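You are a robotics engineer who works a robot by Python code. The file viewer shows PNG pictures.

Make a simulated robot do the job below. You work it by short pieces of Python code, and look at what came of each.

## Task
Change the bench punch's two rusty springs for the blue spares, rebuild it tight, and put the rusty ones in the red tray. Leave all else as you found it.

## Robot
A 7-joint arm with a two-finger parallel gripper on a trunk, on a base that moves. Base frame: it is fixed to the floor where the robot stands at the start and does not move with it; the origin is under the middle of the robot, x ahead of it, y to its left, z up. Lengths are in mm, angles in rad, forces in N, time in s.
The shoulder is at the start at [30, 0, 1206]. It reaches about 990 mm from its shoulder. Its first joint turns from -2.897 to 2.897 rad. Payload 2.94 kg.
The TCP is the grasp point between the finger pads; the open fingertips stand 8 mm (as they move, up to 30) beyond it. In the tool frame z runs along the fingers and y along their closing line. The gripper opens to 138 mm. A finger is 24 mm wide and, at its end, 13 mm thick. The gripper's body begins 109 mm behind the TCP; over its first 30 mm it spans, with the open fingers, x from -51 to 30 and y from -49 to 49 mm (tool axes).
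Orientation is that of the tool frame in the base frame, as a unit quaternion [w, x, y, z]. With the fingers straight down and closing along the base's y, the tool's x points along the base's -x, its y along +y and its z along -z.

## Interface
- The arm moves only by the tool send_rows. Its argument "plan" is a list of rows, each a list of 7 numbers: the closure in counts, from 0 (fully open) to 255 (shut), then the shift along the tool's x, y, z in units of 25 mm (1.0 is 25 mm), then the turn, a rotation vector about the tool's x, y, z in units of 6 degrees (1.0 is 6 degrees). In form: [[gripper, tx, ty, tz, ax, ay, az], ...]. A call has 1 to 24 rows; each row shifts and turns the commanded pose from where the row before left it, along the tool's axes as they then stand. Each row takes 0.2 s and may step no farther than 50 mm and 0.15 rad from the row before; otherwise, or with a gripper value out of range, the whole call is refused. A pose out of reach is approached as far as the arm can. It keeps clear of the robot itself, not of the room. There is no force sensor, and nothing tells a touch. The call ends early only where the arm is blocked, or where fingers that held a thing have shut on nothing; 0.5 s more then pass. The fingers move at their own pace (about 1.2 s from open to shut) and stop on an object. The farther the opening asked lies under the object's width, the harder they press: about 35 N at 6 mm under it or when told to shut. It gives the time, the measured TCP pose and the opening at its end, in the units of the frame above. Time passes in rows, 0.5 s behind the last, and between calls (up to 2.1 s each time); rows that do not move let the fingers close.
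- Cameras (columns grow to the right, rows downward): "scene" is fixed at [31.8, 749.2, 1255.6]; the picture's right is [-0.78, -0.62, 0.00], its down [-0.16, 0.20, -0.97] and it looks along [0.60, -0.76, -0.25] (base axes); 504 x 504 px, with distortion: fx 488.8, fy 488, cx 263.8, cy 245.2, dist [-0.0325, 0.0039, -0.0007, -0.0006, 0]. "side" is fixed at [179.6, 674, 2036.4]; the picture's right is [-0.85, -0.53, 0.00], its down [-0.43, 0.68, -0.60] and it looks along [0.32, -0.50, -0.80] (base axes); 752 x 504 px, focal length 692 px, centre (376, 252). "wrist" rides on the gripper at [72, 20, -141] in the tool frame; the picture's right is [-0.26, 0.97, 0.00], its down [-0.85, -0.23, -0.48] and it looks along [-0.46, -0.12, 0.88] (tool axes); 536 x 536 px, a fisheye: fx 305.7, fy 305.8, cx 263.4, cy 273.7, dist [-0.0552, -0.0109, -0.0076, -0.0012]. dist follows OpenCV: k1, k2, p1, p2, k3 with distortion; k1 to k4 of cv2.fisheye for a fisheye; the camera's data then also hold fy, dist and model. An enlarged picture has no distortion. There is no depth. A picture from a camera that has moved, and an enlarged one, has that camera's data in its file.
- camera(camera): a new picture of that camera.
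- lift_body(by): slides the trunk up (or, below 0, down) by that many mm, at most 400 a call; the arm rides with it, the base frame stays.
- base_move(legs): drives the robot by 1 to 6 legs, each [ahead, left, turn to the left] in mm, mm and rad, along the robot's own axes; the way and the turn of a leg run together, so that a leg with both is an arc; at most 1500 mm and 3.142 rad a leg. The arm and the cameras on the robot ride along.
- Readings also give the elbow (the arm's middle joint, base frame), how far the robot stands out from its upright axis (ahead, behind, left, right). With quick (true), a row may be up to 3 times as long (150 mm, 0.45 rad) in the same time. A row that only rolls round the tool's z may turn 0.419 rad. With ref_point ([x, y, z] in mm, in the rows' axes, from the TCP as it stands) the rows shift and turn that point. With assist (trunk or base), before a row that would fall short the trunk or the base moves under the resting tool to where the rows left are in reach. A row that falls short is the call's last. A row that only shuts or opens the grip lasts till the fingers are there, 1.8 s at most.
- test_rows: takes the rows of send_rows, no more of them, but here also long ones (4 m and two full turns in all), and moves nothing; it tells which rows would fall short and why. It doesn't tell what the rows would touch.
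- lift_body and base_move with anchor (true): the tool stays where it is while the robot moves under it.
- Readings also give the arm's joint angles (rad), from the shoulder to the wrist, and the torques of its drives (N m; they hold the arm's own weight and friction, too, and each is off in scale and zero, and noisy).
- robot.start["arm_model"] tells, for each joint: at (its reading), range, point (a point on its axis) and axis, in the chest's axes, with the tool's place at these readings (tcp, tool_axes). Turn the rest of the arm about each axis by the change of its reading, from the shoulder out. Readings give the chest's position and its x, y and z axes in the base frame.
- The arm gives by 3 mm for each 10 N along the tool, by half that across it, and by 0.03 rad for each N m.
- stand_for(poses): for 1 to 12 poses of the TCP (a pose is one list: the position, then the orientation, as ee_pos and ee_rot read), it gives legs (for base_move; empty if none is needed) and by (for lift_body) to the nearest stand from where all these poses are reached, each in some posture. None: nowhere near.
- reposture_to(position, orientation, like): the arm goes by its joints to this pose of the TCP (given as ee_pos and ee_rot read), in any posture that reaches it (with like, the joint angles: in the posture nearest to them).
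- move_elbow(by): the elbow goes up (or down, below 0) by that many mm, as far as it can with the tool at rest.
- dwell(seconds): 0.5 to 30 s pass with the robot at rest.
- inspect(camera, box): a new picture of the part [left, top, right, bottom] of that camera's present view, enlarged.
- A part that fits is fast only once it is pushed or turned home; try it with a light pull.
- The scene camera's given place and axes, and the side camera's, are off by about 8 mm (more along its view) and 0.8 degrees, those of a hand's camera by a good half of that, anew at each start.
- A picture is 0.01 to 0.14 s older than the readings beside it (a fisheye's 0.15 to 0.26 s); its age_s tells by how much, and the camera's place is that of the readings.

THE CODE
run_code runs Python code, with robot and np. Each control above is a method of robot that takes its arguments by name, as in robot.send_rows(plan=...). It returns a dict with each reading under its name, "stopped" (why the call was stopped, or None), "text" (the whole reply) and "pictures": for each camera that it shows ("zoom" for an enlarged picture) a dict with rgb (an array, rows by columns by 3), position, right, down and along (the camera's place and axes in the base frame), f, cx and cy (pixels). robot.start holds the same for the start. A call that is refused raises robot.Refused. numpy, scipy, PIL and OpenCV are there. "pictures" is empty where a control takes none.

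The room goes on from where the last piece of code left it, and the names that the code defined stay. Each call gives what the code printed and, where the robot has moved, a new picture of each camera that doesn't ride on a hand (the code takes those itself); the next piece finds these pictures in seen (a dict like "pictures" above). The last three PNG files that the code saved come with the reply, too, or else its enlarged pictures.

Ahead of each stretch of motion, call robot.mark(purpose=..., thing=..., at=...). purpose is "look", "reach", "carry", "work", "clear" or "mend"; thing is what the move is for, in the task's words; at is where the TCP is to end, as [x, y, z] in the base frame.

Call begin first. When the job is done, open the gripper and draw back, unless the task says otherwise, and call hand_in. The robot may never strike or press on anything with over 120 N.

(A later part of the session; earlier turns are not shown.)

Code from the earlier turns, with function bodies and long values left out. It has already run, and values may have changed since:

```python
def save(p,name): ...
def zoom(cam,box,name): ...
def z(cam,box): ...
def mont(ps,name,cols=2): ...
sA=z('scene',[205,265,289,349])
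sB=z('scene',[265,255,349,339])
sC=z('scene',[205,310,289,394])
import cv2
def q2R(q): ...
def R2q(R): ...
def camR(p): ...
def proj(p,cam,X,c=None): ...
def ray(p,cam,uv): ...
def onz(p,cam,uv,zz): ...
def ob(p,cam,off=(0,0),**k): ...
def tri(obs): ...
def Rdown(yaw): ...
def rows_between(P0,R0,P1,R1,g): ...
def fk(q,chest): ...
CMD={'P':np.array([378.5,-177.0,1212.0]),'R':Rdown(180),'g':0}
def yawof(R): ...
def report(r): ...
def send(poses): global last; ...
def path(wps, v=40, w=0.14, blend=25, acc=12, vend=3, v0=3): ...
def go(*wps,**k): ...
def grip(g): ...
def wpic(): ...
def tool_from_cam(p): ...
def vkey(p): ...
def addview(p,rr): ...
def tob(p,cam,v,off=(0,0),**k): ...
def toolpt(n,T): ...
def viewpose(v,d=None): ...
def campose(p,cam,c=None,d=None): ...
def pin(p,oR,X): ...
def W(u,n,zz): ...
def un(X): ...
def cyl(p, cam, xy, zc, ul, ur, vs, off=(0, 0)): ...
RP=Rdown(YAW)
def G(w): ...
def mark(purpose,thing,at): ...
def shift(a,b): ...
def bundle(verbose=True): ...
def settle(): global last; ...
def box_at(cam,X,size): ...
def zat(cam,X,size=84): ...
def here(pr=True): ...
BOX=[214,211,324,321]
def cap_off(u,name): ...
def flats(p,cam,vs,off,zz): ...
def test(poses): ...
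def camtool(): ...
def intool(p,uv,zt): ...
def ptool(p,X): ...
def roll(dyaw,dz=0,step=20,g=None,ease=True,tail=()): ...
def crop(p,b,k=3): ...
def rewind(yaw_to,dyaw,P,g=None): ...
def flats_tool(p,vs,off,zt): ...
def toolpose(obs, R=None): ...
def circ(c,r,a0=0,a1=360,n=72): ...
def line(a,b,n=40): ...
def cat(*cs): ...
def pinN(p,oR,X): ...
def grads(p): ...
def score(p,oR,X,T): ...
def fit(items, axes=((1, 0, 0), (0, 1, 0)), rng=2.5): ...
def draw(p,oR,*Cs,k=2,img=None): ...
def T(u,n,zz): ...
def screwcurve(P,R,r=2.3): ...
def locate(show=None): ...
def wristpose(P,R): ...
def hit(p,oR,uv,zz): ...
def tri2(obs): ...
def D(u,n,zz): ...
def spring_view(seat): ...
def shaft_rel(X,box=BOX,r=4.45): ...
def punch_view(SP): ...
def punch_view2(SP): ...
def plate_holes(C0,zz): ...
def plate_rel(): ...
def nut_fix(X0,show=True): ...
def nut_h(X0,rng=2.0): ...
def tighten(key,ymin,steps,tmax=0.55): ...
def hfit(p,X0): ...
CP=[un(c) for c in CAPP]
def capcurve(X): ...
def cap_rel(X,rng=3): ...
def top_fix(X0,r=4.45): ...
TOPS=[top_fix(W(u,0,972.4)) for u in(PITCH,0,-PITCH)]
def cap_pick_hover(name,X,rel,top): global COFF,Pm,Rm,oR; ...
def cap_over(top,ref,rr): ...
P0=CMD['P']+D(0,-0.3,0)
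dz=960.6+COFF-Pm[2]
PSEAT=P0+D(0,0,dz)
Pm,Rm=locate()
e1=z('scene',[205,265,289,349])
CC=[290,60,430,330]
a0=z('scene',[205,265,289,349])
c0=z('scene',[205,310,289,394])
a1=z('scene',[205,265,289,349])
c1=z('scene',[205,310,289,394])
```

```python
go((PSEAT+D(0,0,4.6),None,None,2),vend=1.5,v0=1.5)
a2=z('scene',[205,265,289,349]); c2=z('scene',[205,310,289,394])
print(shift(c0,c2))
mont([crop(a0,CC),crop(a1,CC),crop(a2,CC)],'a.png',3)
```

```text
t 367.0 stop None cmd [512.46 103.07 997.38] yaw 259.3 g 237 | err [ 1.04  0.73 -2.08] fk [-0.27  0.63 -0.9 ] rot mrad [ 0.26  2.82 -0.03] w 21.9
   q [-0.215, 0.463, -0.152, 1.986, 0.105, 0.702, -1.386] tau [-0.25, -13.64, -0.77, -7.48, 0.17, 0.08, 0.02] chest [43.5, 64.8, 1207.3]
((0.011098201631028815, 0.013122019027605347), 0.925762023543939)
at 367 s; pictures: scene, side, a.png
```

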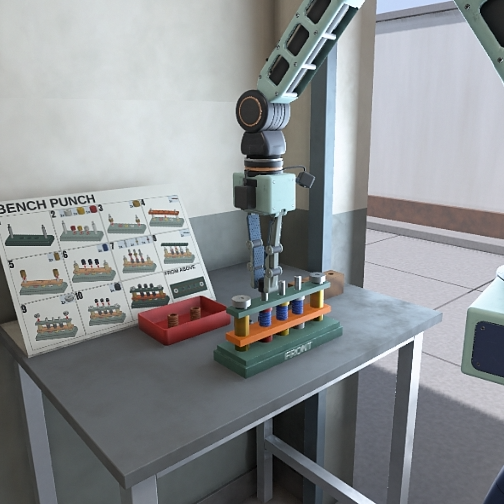

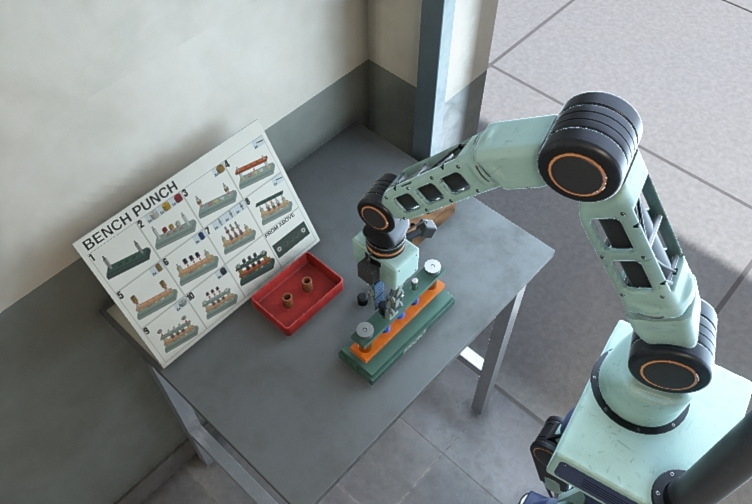

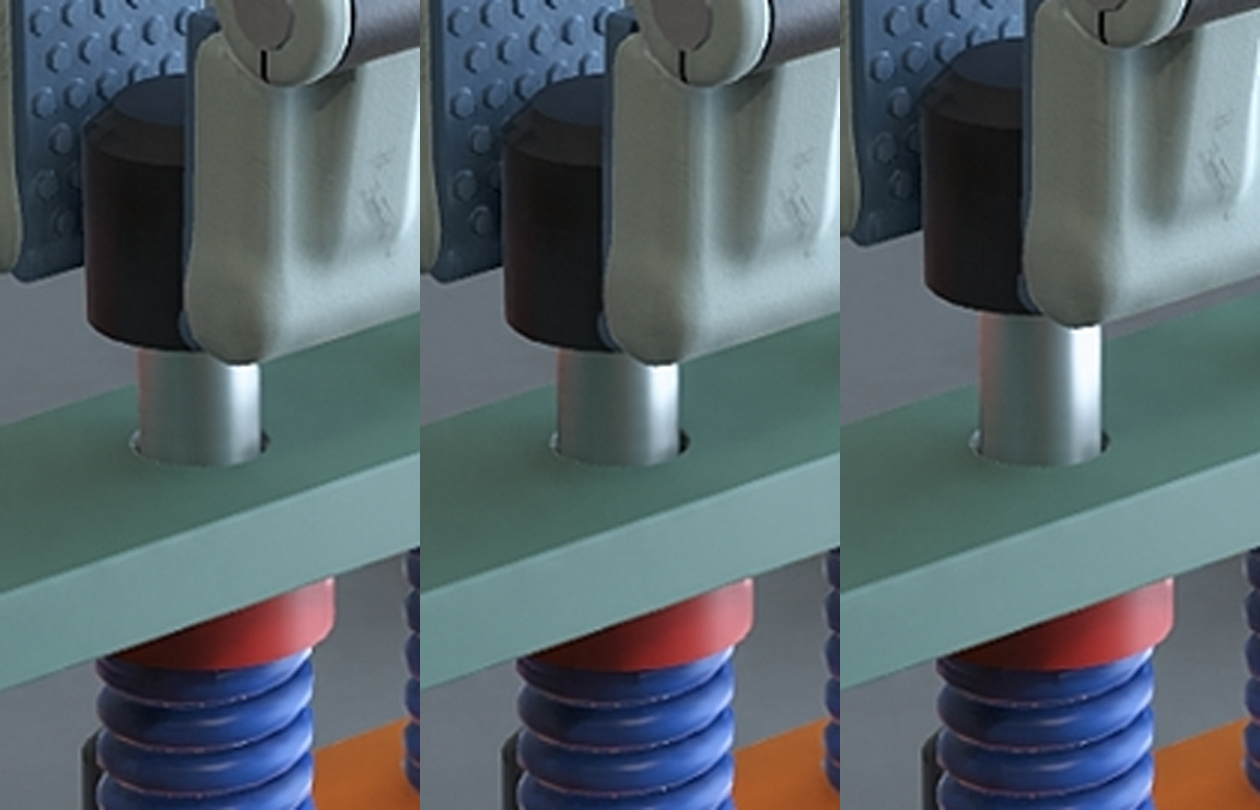

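```python
mark('work','left black cap',PSEAT)
go((PSEAT+D(0,0,19),None,None,6),vend=2,v0=3)
settle(); Pm,Rm=locate(); oR=wristpose(Pm,Rm)
e,ims=cap_over(TOPS[0],TOPS[1],4.45)
print('cap bottom',Pm[2]-COFF)
mont([cv2.resize(i['rgb'] if isinstance(i,dict) else i,(700,700)) for i in ims],'a.png',2)
```

```text
t 367.8 stop None cmd [ 512.46  103.07 1011.78] yaw 259.3 g 237 | err [ 0.14  0.53 -2.08] fk [ 0.14  0.2  -0.7 ] rot mrad [ 0.26  2.82 -0.03] w 21.9
   q [-0.216, 0.435, -0.154, 1.977, 0.096, 0.737, -1.379] tau [-0.73, -13.44, -0.78, -7.65, 0.11, 0.05, 0.01] chest [43.2, 64.8, 1207.3]
   located TCP [  42.68    1.06 1009.39] reading [  42.37    0.51 1009.74] minus cmd [-0.46  1.37 -2.39] rot(u,n,z) mrad [ 1.29 -0.42 -1.26]
cap [  42.4     0.98 1000.74] rel [-0.27 -0.08 -8.66]
frame shift [0.14 0.48 0.  ] needed [ -0.63  -0.66 -28.62]
cap bottom 978.9390693170711
at 368 s; pictures: scene, side, a.png
```

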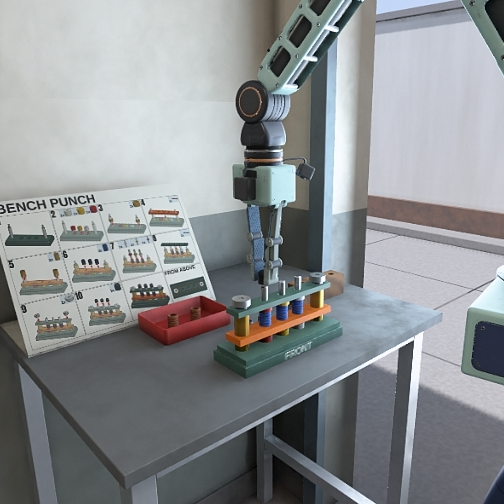

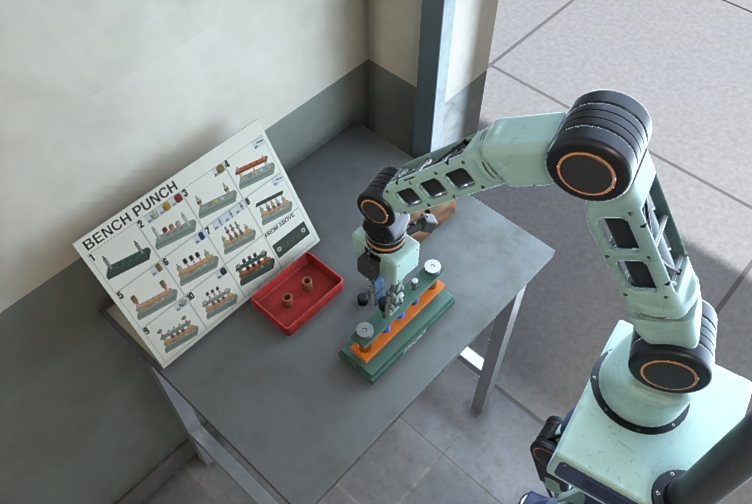

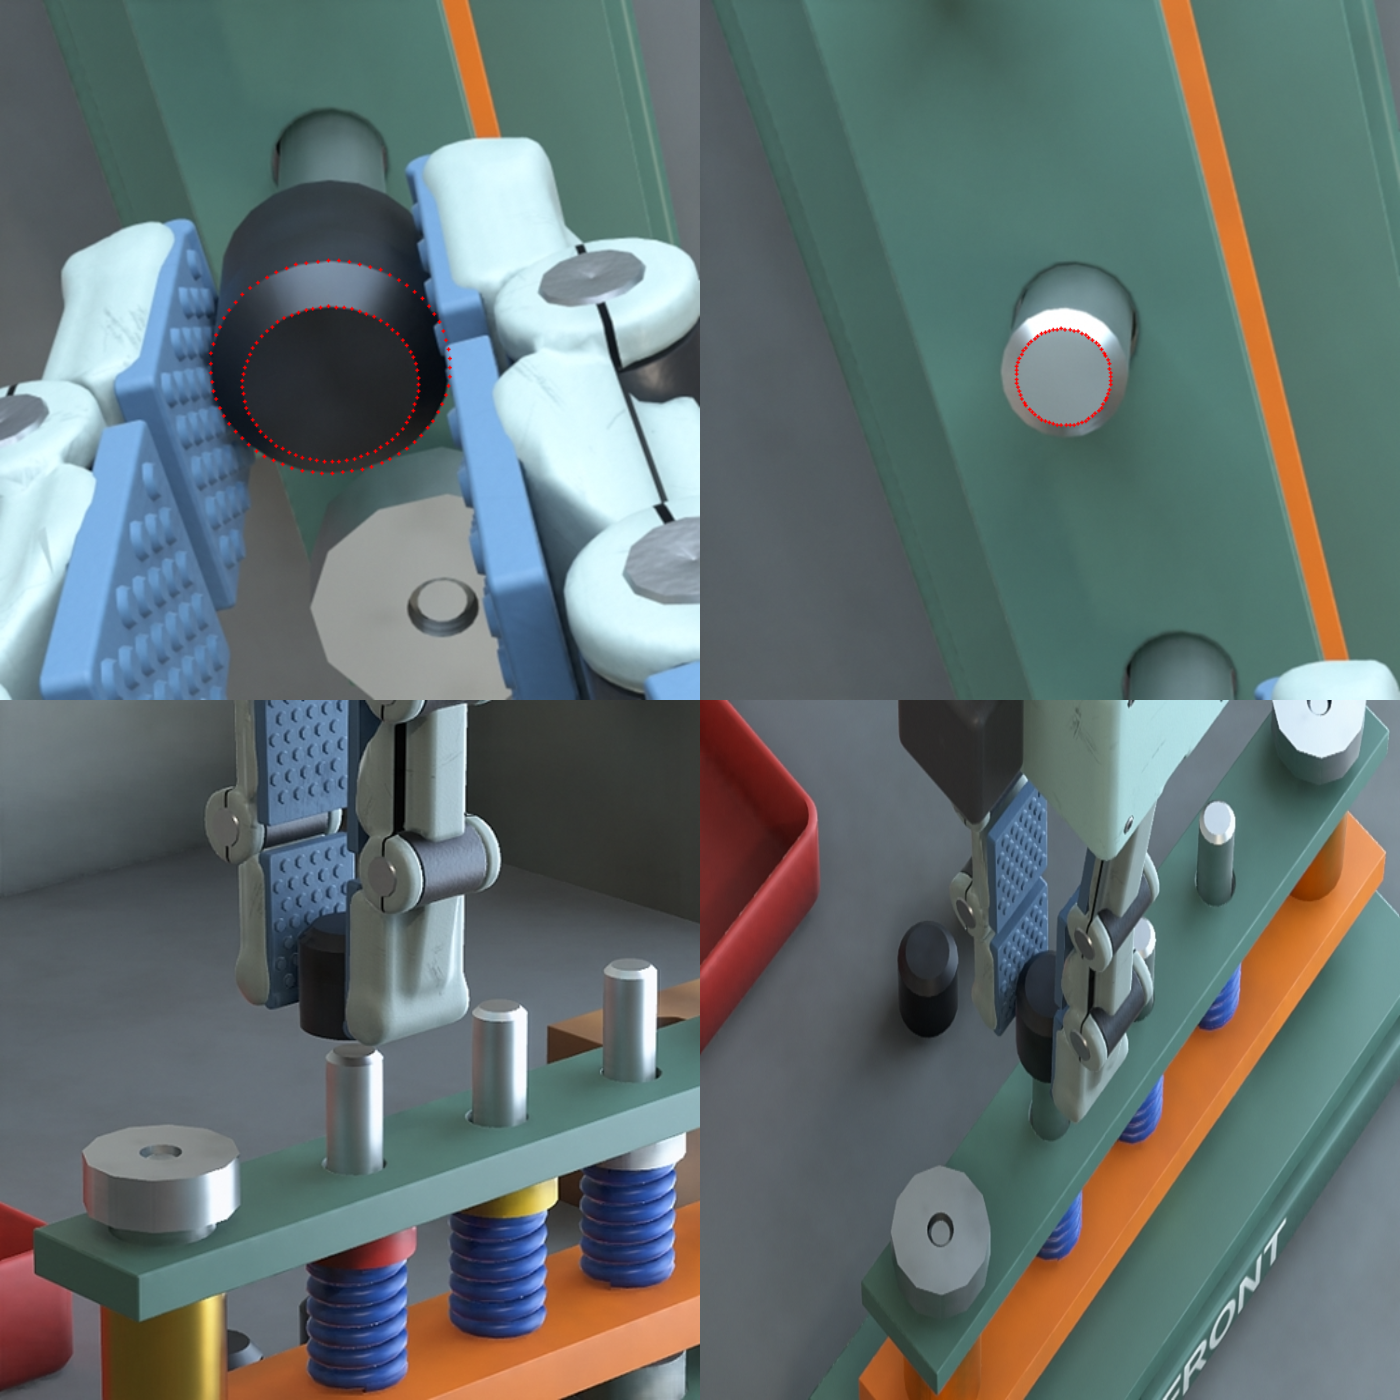

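```python
PSEAT=PSEAT+D(-0.5,-0.5,0)
go((PSEAT+D(0,0,15),None,None,3),(PSEAT+D(0,0,-7),None,None,2.5),vend=2,v0=2,blend=1)
a0=z('scene',[205,265,289,349]); c0=z('scene',[205,310,289,394])
print(last['ee_pos'])
mont([crop(sA,CC),crop(a1,CC),crop(a0,CC)],'a.png',3)
```

```text
t 370.7 stop None cmd [511.88 102.67 985.78] yaw 259.3 g 237 | err [0.02 0.73 5.52] fk [ 1.11 -0.16  4.89] rot mrad [ 3.83 -4.62 -0.03] w 21.9
   q [-0.204, 0.471, -0.143, 1.99, 0.106, 0.684, -1.389] tau [-0.01, -5.77, -0.52, -2.49, -0.03, -0.36, 0.0] chest [43.2, 64.5, 1206.2]
[511.9, 103.4, 991.3]
at 371 s; pictures: scene, side, a.png
```

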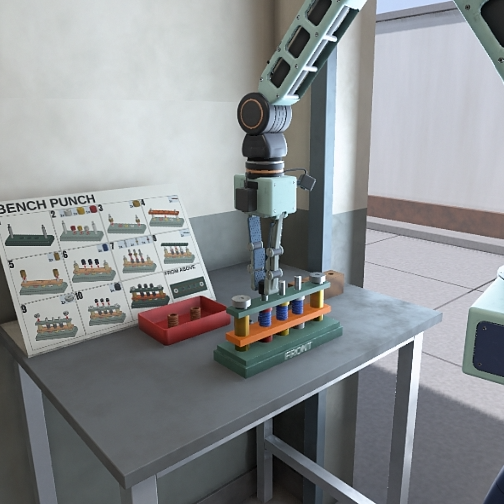

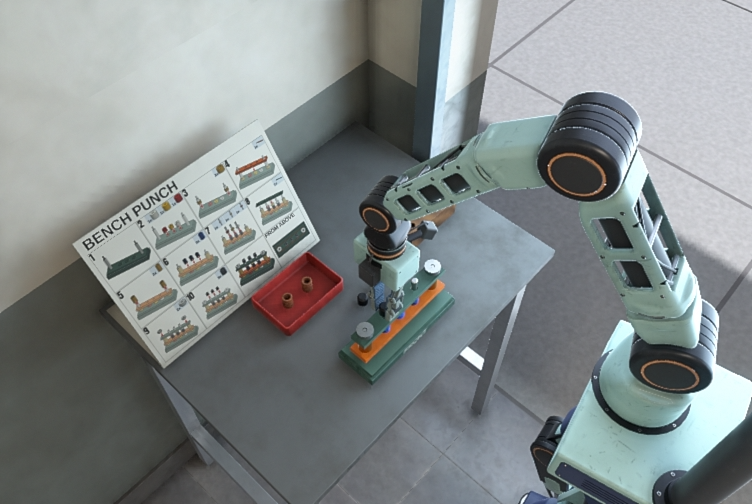

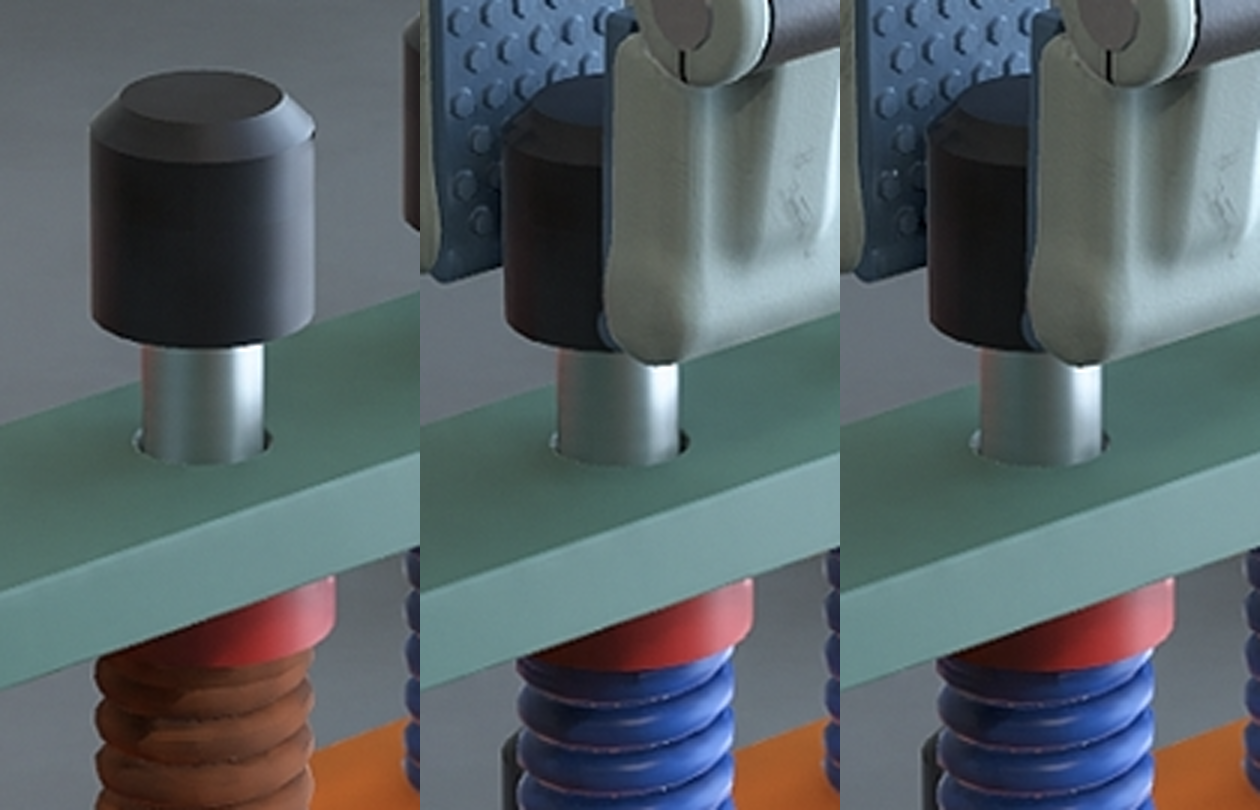

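```python
go((PSEAT+D(0,0,2.5),None,None,3),vend=1.0,v0=2)
a1=z('scene',[205,265,289,349]); c1=z('scene',[205,310,289,394])
print(last['ee_pos'],shift(c0,c1))
mont([crop(sA,CC),crop(a0,CC),crop(a1,CC)],'a.png',3)
```

```text
t 371.8 stop None cmd [511.88 102.67 995.28] yaw 259.3 g 237 | err [-0.18  0.23 -3.68] fk [ 0.07  1.63 -3.19] rot mrad [ 2.55 -3.08 -0.03] w 21.9
   q [-0.206, 0.464, -0.143, 1.995, 0.103, 0.686, -1.386] tau [-0.51, -14.36, -0.97, -6.33, -0.02, 0.5, 0.06] chest [43.9, 65.9, 1205.8]
[511.7, 102.9, 991.6] ((0.021433769475180497, -0.006188919078397248), 0.9234246420965064)
at 372 s; pictures: scene, side, a.png
```

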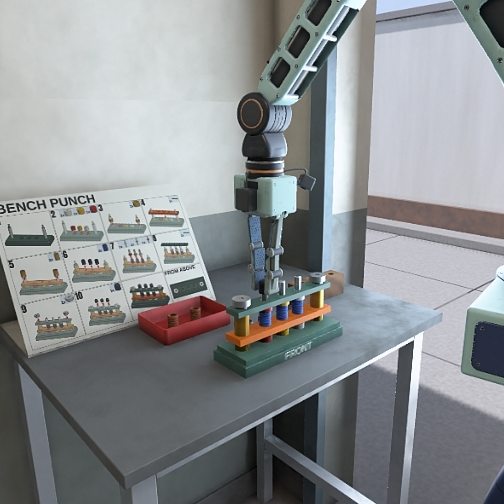

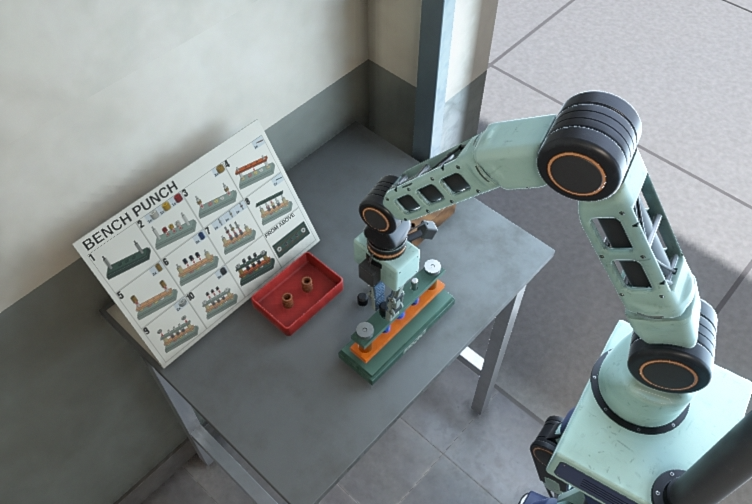

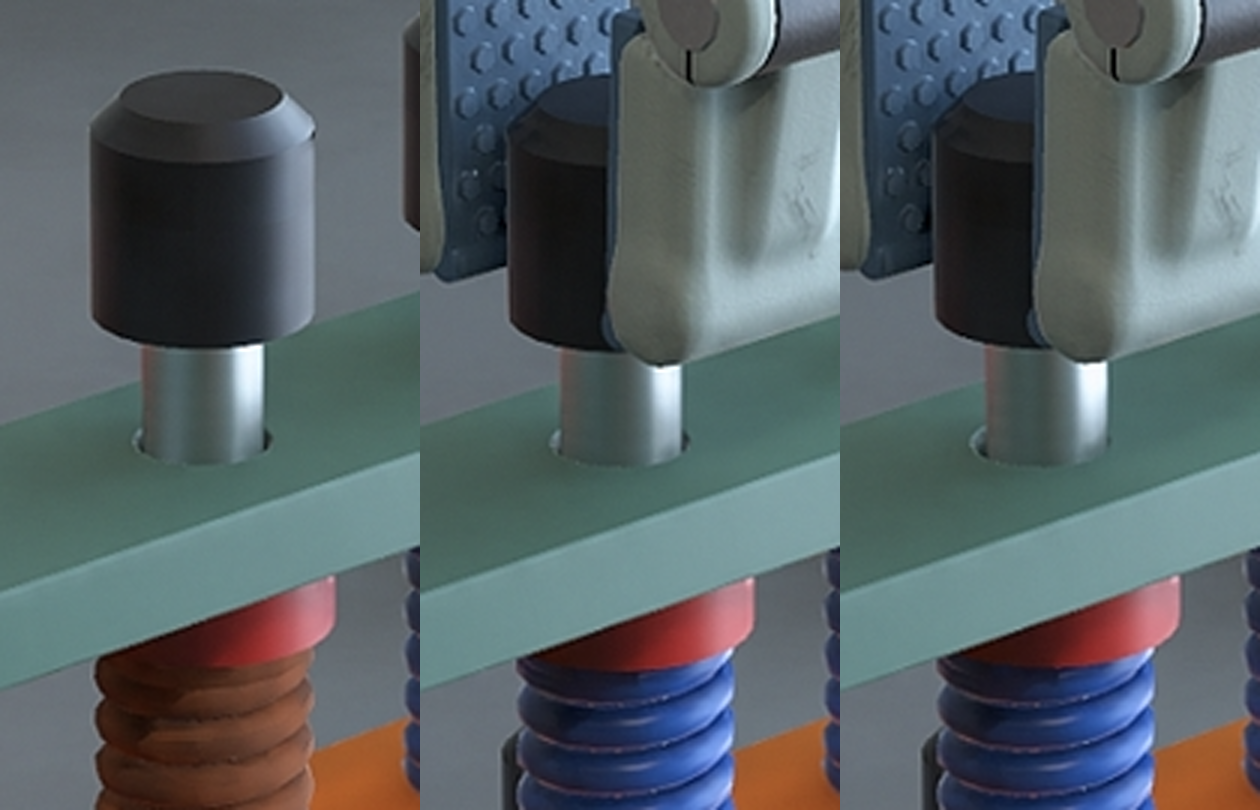

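```python
def gray(p): return cv2.GaussianBlur(crop(p,CC).astype(np.float32),(0,0),1.2)
def edge_x(I,x0,x1,y0,y1):
    pr=I[y0:y1,x0:x1].mean(0); g=np.linalg.norm(np.diff(pr,axis=0),axis=1); k=g.argmax(); lo,hi=max(k-3,0),k+4; w=g[lo:hi]**2
    return x0+0.5+(np.arange(lo,lo+len(w))*w).sum()/w.sum()
def edge_y(I,x0,x1,y0,y1): return edge_x(I.transpose(1,0,2),y0,y1,x0,x1)
a3=z('scene',[205,265,289,349])
for nm,p,dy in [('orig',sA,0),('popped',a2,-37),('press2',a0,0),('pull2',a1,0),('pull2b',a3,0)]:
    I=gray(p)
    cl=edge_x(I,70,110,280+dy,300+dy); sl=edge_x(I,125,155,360,385); sr=edge_x(I,255,280,385,415); cr=edge_x(I,320,352,590,620)
    ct=edge_y(I,150,170,60+dy,92+dy); cb=edge_y(I,160,175,330+dy,365+dy); kb=edge_y(I,215,235,655,680); pl=edge_y(I,20,40,580,620)
    print(nm,'capL %.1f shaftL %.1f shaftR %.1f collarR %.1f | capTop %.1f capBot %.1f collarBot %.1f plate %.1f'%(cl,sl,sr,cr,ct,cb,kb,pl),'| rel x %.1f rel y %.1f'%(sr-cl,kb-cb))
mont([crop(sA,CC),crop(a2,CC),crop(a3,CC)],'a.png',3)
```

```text
orig capL 91.0 shaftL 141.5 shaftR 262.2 collarR 334.5 | capTop 73.8 capBot 347.2 collarBot 666.4 plate 582.2 | rel x 171.2 rel y 319.2
popped capL 83.7 shaftL 140.2 shaftR 259.7 collarR 332.6 | capTop 38.4 capBot 314.1 collarBot 668.7 plate 583.8 | rel x 176.0 rel y 354.6
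press2 capL 88.4 shaftL 140.3 shaftR 260.3 collarR 333.3 | capTop 77.0 capBot 350.7 collarBot 669.0 plate 583.8 | rel x 171.9 rel y 318.3
pull2 capL 94.2 shaftL 145.2 shaftR 266.4 collarR 339.3 | capTop 74.3 capBot 346.6 collarBot 666.5 plate 583.8 | rel x 172.1 rel y 319.9
pull2b capL 94.2 shaftL 145.1 shaftR 266.4 collarR 339.3 | capTop 74.3 capBot 346.6 collarBot 666.5 plate 584.2 | rel x 172.2 rel y 319.9
at 372 s; pictures: a.png
```

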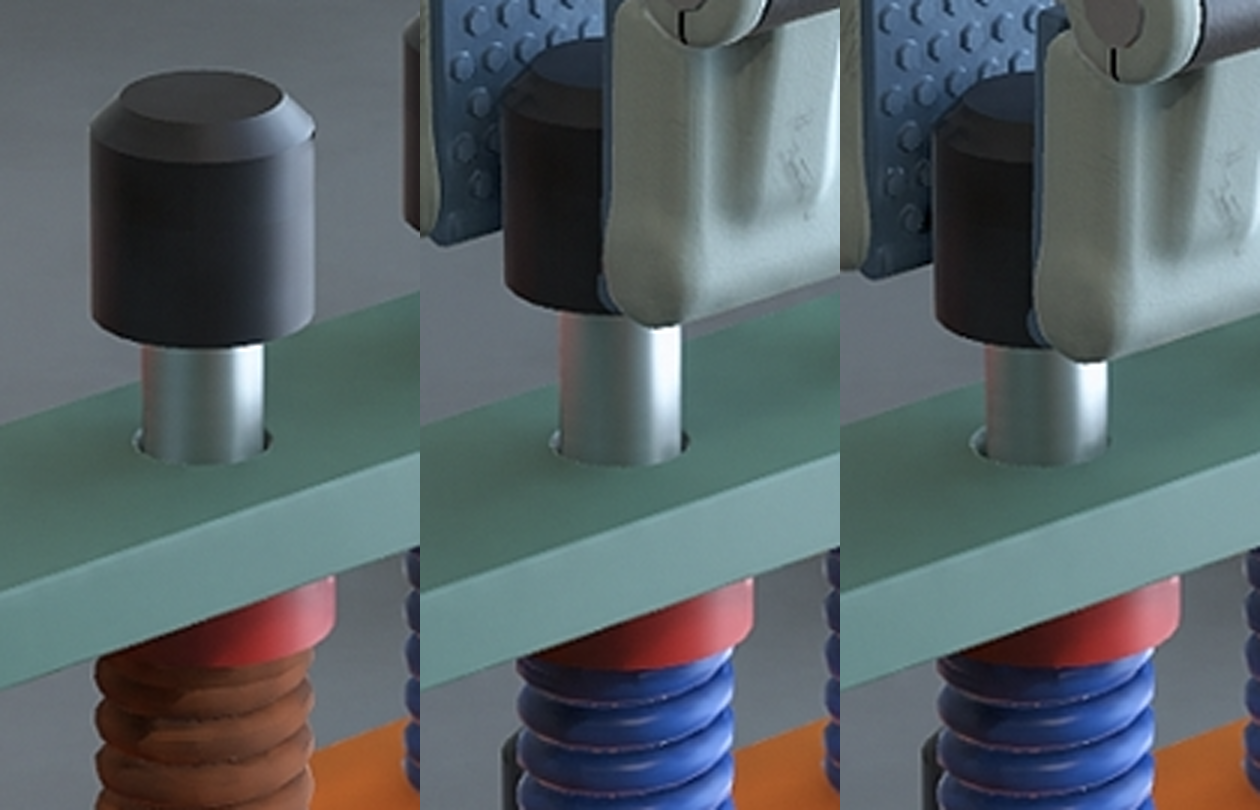

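```python
mark('clear','left black cap',PSEAT+D(0,0,38))
P1=PSEAT+D(0,0,0.3)
send([(P1,RP,CMD['g']),(P1,RP,G(36))])
XM=W(0.6,97.0,864.2)
mark('reach','middle black cap',W(0.6,97,873))
go((P1+D(0,0,14),None,None,10),(W(41,0,1045),),(W(1.6,96.3,1045),),(W(1.6,96.3,904),None,None,None),blend=22) if False else None
```

```text
t 372.4 stop None cmd [511.88 102.67 993.08] yaw 259.3 g 189 | err [-0.38  0.93 -1.88] fk [ 0.02  1.46 -2.54] rot mrad [ 2.55 -3.08 -0.03] w 36.1
   q [-0.206, 0.468, -0.143, 1.995, 0.103, 0.682, -1.386] tau [-0.22, -13.32, -0.21, -7.11, 0.13, 0.05, -0.02] chest [43.6, 65.9, 1206.0]
at 372 s; pictures: scene, side
```

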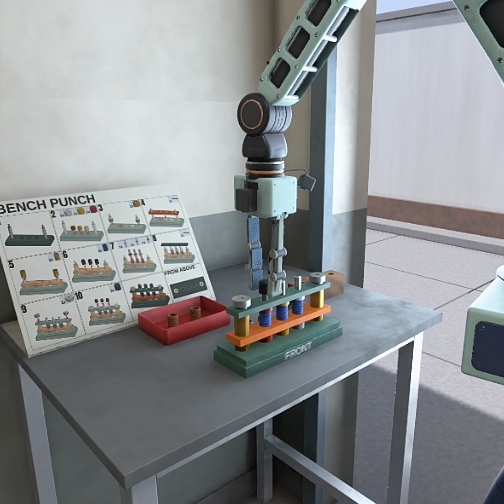

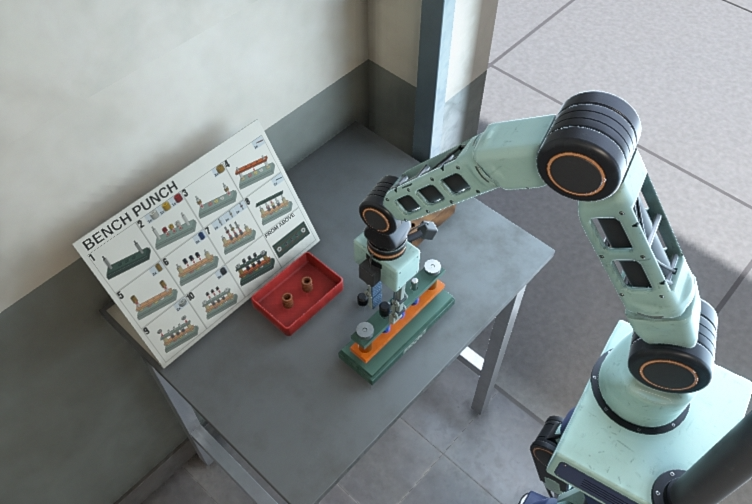

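```python
a4=z('scene',[205,265,289,349])
go((P1+D(0,0,12),None,None,12),(P1+D(0,0,49),),(W(1.5,96.3,1042),),(W(1.5,96.3,904.5),),blend=23)
settle(); Pm,Rm=locate(); oR=wristpose(Pm,Rm)
im,rel,d=cap_rel(XM)
mont([cv2.resize(im,(810,810)),crop(a4,CC)],'a.png',2)
```

```text
t 375.1 stop None cmd [599.65  44.2  904.5 ] yaw 259.3 g 189 | err [ 1.05  0.1  -2.1 ] fk [ 0.63  1.39 -2.37] rot mrad [ 2.55 -3.08 -0.03] w 36.1
   q [-0.052, 0.815, -0.124, 1.67, 0.147, 0.663, -1.532] tau [0.1, -18.56, -0.71, -6.44, 0.18, 0.0, 0.0] chest [43.6, 65.9, 1206.3]
   located TCP [  0.97  96.79 902.6 ] reading [  1.34  97.13 902.7 ] minus cmd [-0.53  0.49 -1.9 ] rot(u,n,z) mrad [-2.17  0.82  0.21]
cap [ -0.54  97.21 864.2 ] rel [ -1.51   0.42 -38.4 ]
at 376 s; pictures: scene, side, a.png
```

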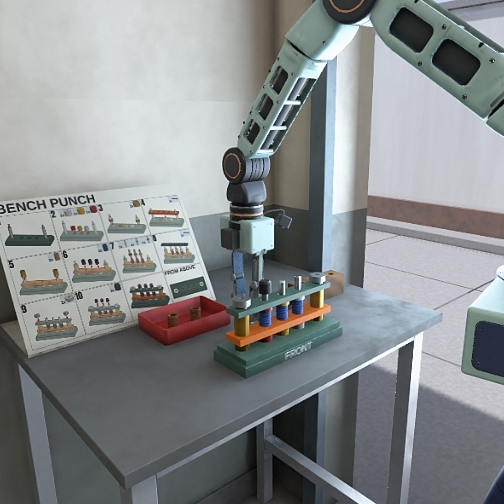

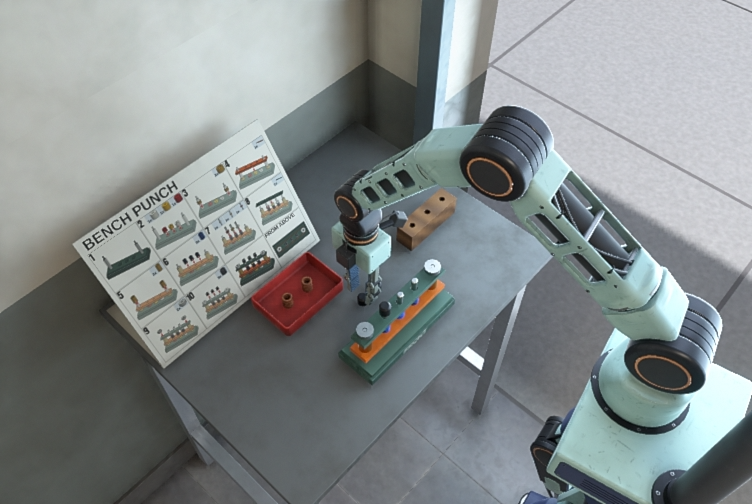

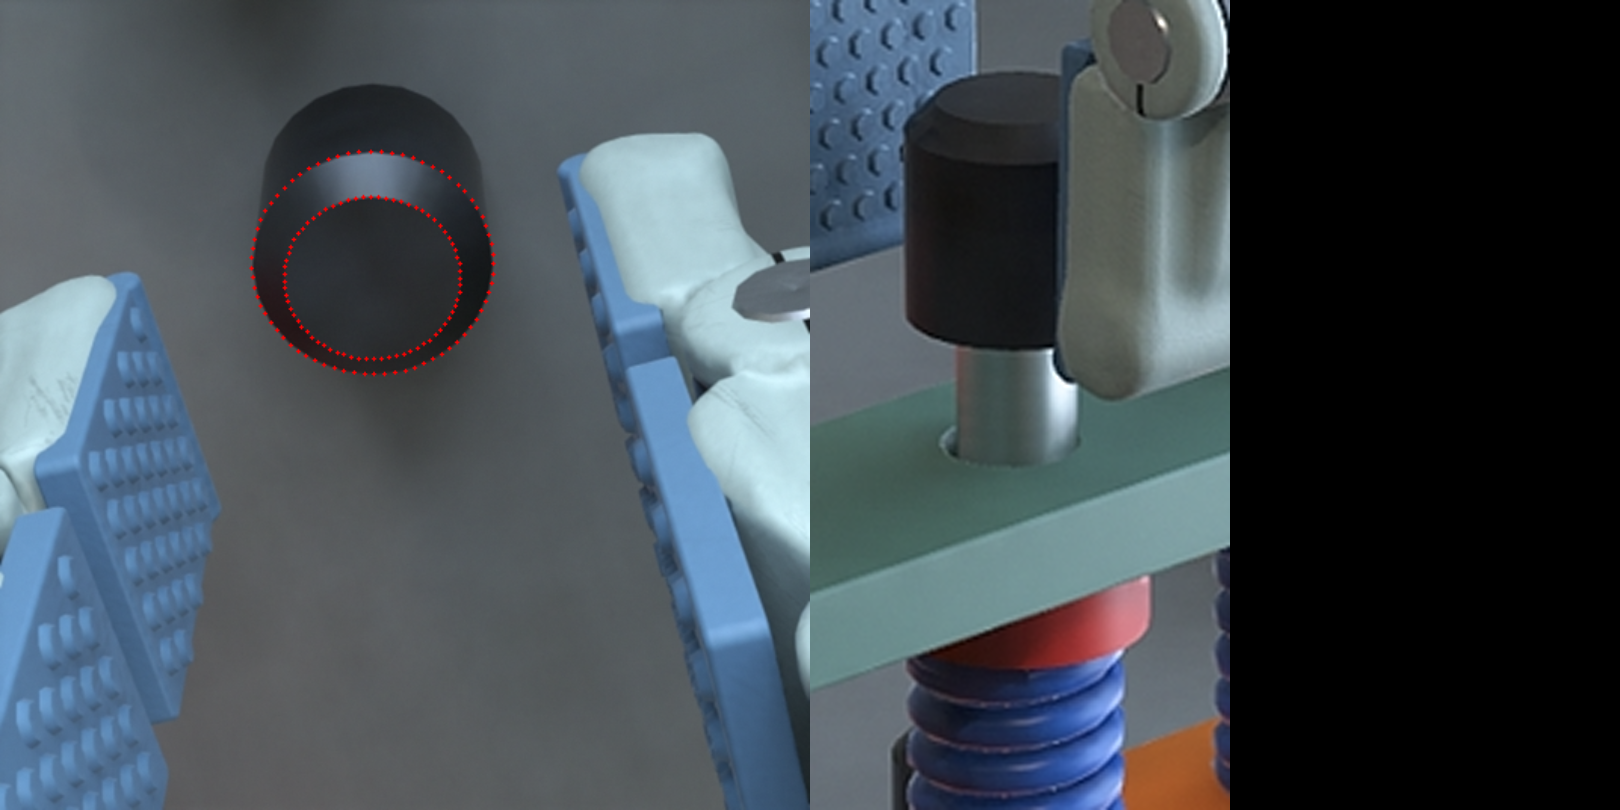

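```python
cap_pick_hover('middle black cap',XM+d,rel,TOPS[1])
e,ims=cap_over(TOPS[1],TOPS[2],4.45)
print('COFF',COFF,'cap bottom',Pm[2]-COFF)
mont([cv2.resize(i['rgb'] if isinstance(i,dict) else i,(700,700)) for i in ims],'a.png',2)
```

```text
t 376.8 stop None cmd [599.76  42.96 875.2 ] yaw 259.3 g 189 | err [ 1.24  0.64 -2.  ] fk [ 0.23  1.84 -2.14] rot mrad [ 2.55 -3.08 -0.03] w 36.1
   q [-0.04, 0.874, -0.11, 1.66, 0.148, 0.613, -1.536] tau [-0.18, -18.84, -1.06, -6.13, 0.21, -0.1, 0.03] chest [43.5, 65.9, 1206.3]
   located TCP [ -0.19  97.59 873.66] reading [  0.58  97.9  873.76] minus cmd [-0.48  0.95 -1.53] rot(u,n,z) mrad [-2.56  0.17  0.58]
cap [ -0.91  97.38 864.2 ] rel [-0.72 -0.21 -9.46]
t 378.3 stop None cmd [599.62  42.98 875.2 ] yaw 259.3 g 237 | err [ 0.38  0.22 -3.4 ] fk [-0.11  0.59 -2.92] rot mrad [ 2.55 -3.08 -0.03] w 22.0
   q [-0.038, 0.874, -0.11, 1.663, 0.148, 0.609, -1.538] tau [-0.37, -18.4, -0.51, -6.28, 0.19, -0.03, -0.04] chest [43.6, 65.9, 1206.2]
   located TCP [ -0.68  96.81 872.79] reading [  0.06  96.67 871.69] minus cmd [-0.97  0.31 -2.41] rot(u,n,z) mrad [-2.11  2.03 -1.01]
t 381.7 stop None cmd [ 504.93   60.35 1008.19] yaw 259.3 g 237 | err [-0.03  0.45 -1.89] fk [-0.38  1.42 -2.3 ] rot mrad [-0.26 -2.82 -0.03] w 22.0
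   q [-0.117, 0.419, -0.15, 2.018, 0.094, 0.709, -1.477] tau [0.0, -13.64, -0.21, -6.82, 0.3, 0.0, -0.1] chest [43.8, 65.9, 1205.8]
   located TCP [  -1.28    1.06 1006.42] reading [  -0.54    1.18 1006.72] minus cmd [-1.04  0.84 -1.77] rot(u,n,z) mrad [-1.7  -0.26  0.77]
cap [ -0.96   1.02 997.43] rel [ 0.32 -0.05 -8.99]
frame shift [-0.04  0.34  0.  ] needed [  0.68  -0.65 -25.17]
COFF 30.78935110990608 cap bottom 975.62605243001
at 382 s; pictures: scene, side, a.png
```

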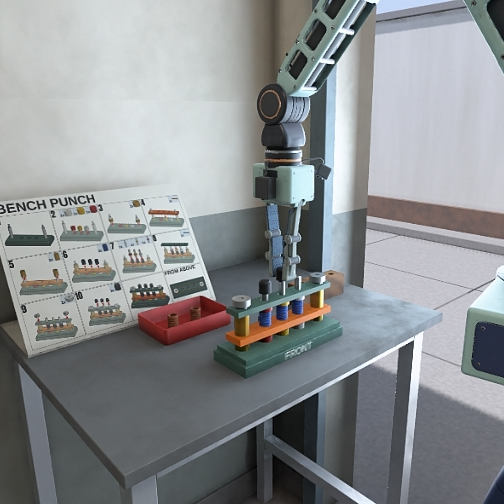

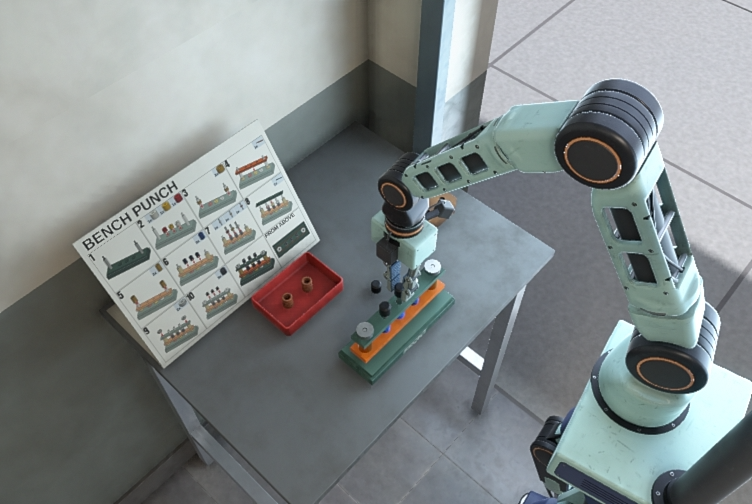

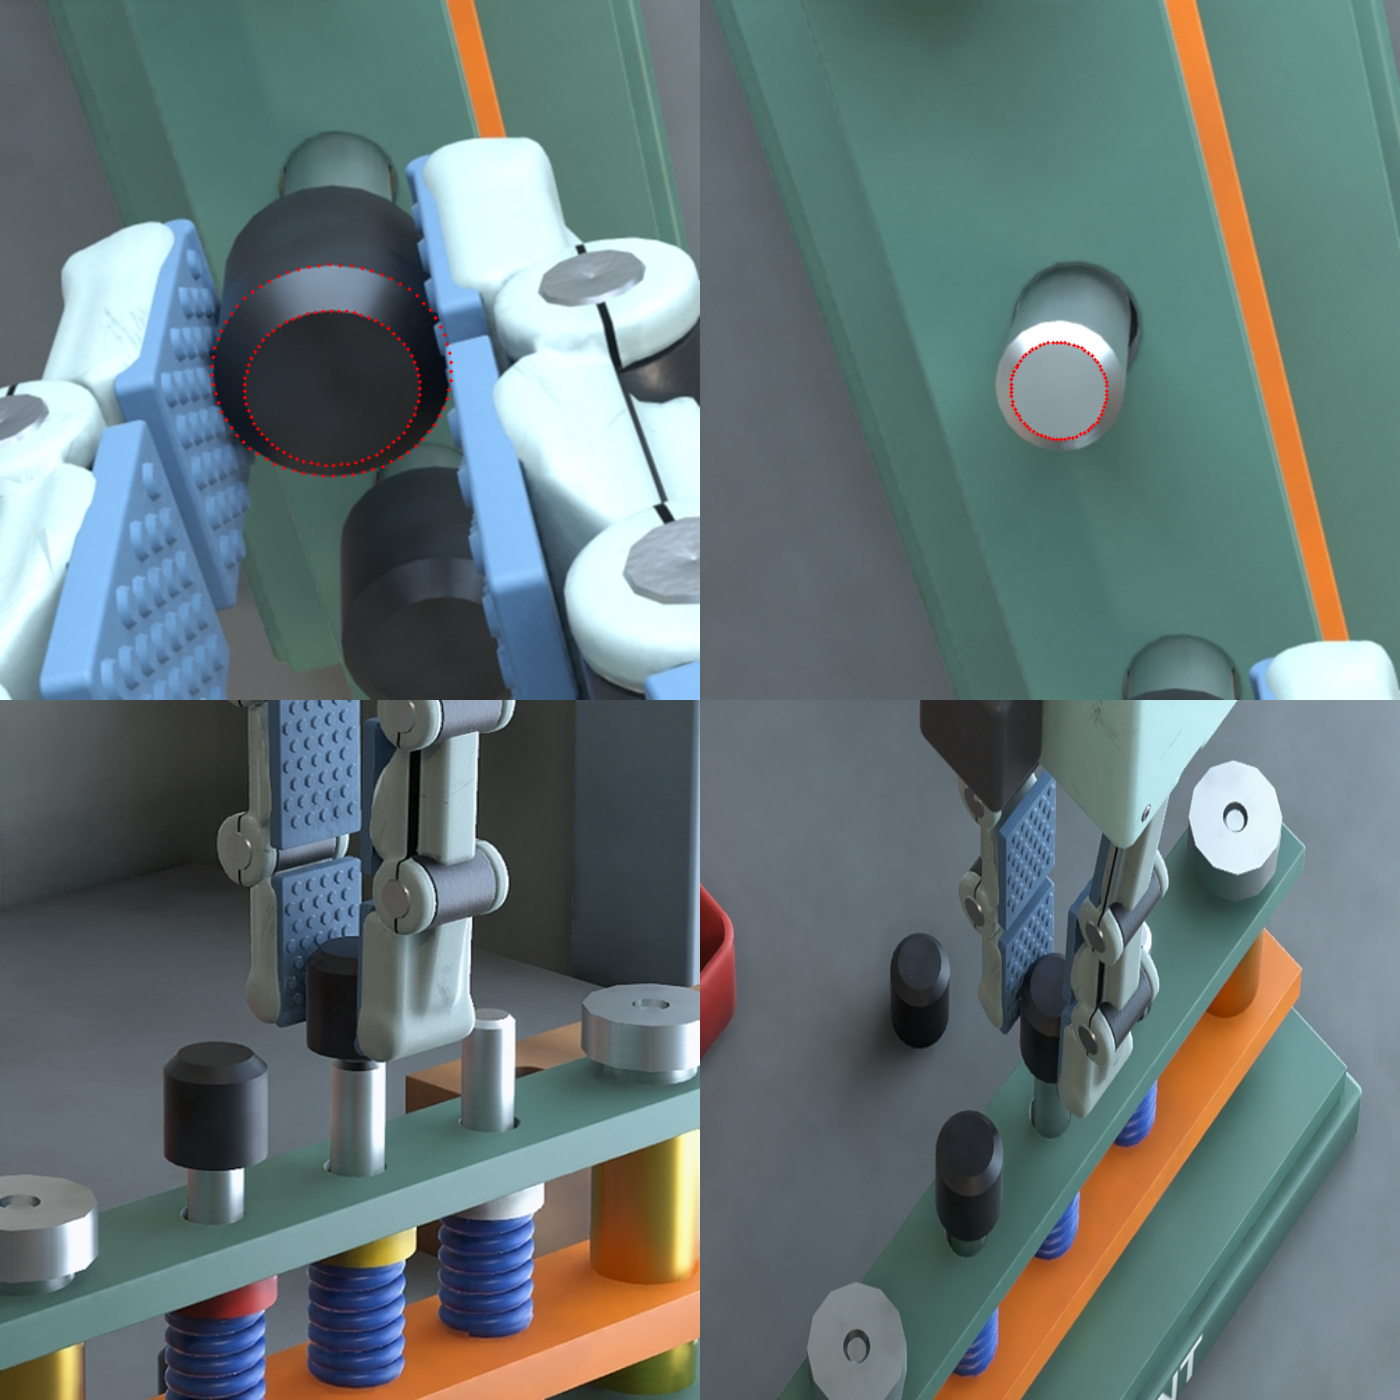

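```python
dz=960.6+COFF-Pm[2]
PSEAT=CMD['P']+D(0.7*e[0],0.7*e[1],dz)
mark('work','middle black cap',PSEAT)
go((CMD['P']+D(0.7*e[0],0.7*e[1],-2),None,None,2),(PSEAT+D(0,0,-7),None,None,2.5),vend=2,v0=2,blend=1)
a0=z('scene',[205,265,289,349]); c0=z('scene',[205,310,289,394]); b0=z('scene',[265,255,349,339])
print(last['ee_pos'],PSEAT,shift(sC,c0))
CM=[30,90,170,360]
mont([crop(sB,CM),crop(b0,CM)],'a.png',3)
```

```text
t 384.6 stop None cmd [504.57  60.9  986.16] yaw 259.3 g 237 | err [0.03 1.1  5.64] fk [ 0.95 -0.19  4.55] rot mrad [ 0.48 -9.99 -0.03] w 22.0
   q [-0.11, 0.45, -0.141, 2.025, 0.099, 0.668, -1.478] tau [-0.17, -6.8, 0.55, -3.61, 0.39, -0.56, -0.05] chest [43.7, 64.5, 1205.8]
[504.6, 62.0, 991.8] [504.57  60.9  993.16] ((0.04881399545266163, 0.0066694137526610575), 0.7150957072153687)
at 385 s; pictures: scene, side, a.png
```

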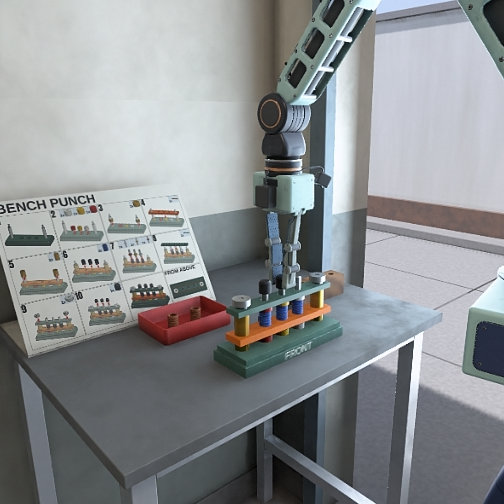

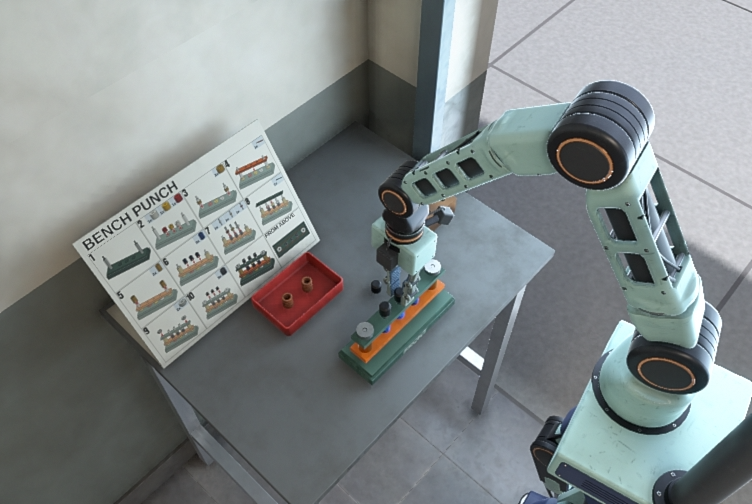

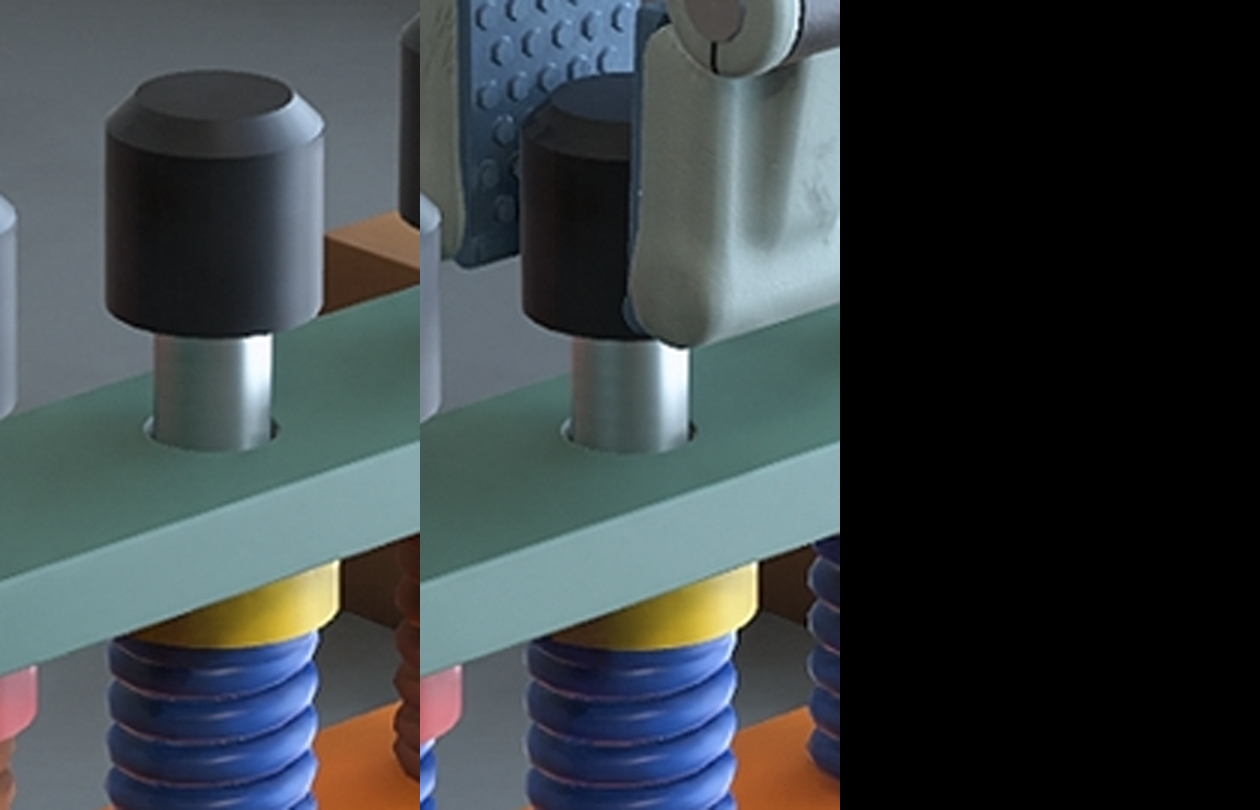

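```python
go((PSEAT+D(0,0,2.6),None,None,3),vend=1.0,v0=2)
b1=z('scene',[265,255,349,339])
print(last['ee_pos'])
def gray2(p,B): return cv2.GaussianBlur(crop(p,B).astype(np.float32),(0,0),1.2)
for nm,p in [('orig',sB),('press',b0),('pull',b1)]:
    I=gray2(p,CM)
    cl=edge_x(I,90,125,270,295); sl=edge_x(I,138,168,350,380); sr=edge_x(I,262,285,375,405); cr=edge_x(I,325,355,575,600)
    cb=edge_y(I,172,190,305,355); kb=edge_y(I,215,235,630,665)
    print(nm,'capL %.1f shaftL %.1f shaftR %.1f collarR %.1f | capBot %.1f collarBot %.1f'%(cl,sl,sr,cr,cb,kb),'| rel x %.1f rel y %.1f'%(sr-cl,kb-cb))
mont([crop(sB,CM),crop(b0,CM),crop(b1,CM)],'a.png',3)
```

```text
t 385.7 stop None cmd [504.57  60.9  995.76] yaw 259.3 g 237 | err [ 0.23  1.5  -3.46] fk [ 0.47  1.37 -5.3 ] rot mrad [-1.54 -1.28 -0.03] w 22.0
   q [-0.11, 0.447, -0.14, 2.025, 0.098, 0.675, -1.477] tau [0.09, -14.96, -0.26, -7.12, 0.16, 0.08, -0.03] chest [44.5, 65.5, 1204.3]
[504.8, 62.4, 992.3]
orig capL 104.9 shaftL 153.7 shaftR 269.9 collarR 338.5 | capBot 336.7 collarBot 647.9 | rel x 165.0 rel y 311.1
press capL 101.7 shaftL 152.3 shaftR 267.5 collarR 337.2 | capBot 339.5 collarBot 650.3 | rel x 165.9 rel y 310.8
pull capL 98.3 shaftL 149.4 shaftR 265.2 collarR 335.2 | capBot 336.7 collarBot 647.2 | rel x 166.9 rel y 310.5
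at 386 s; pictures: scene, side, a.png
```

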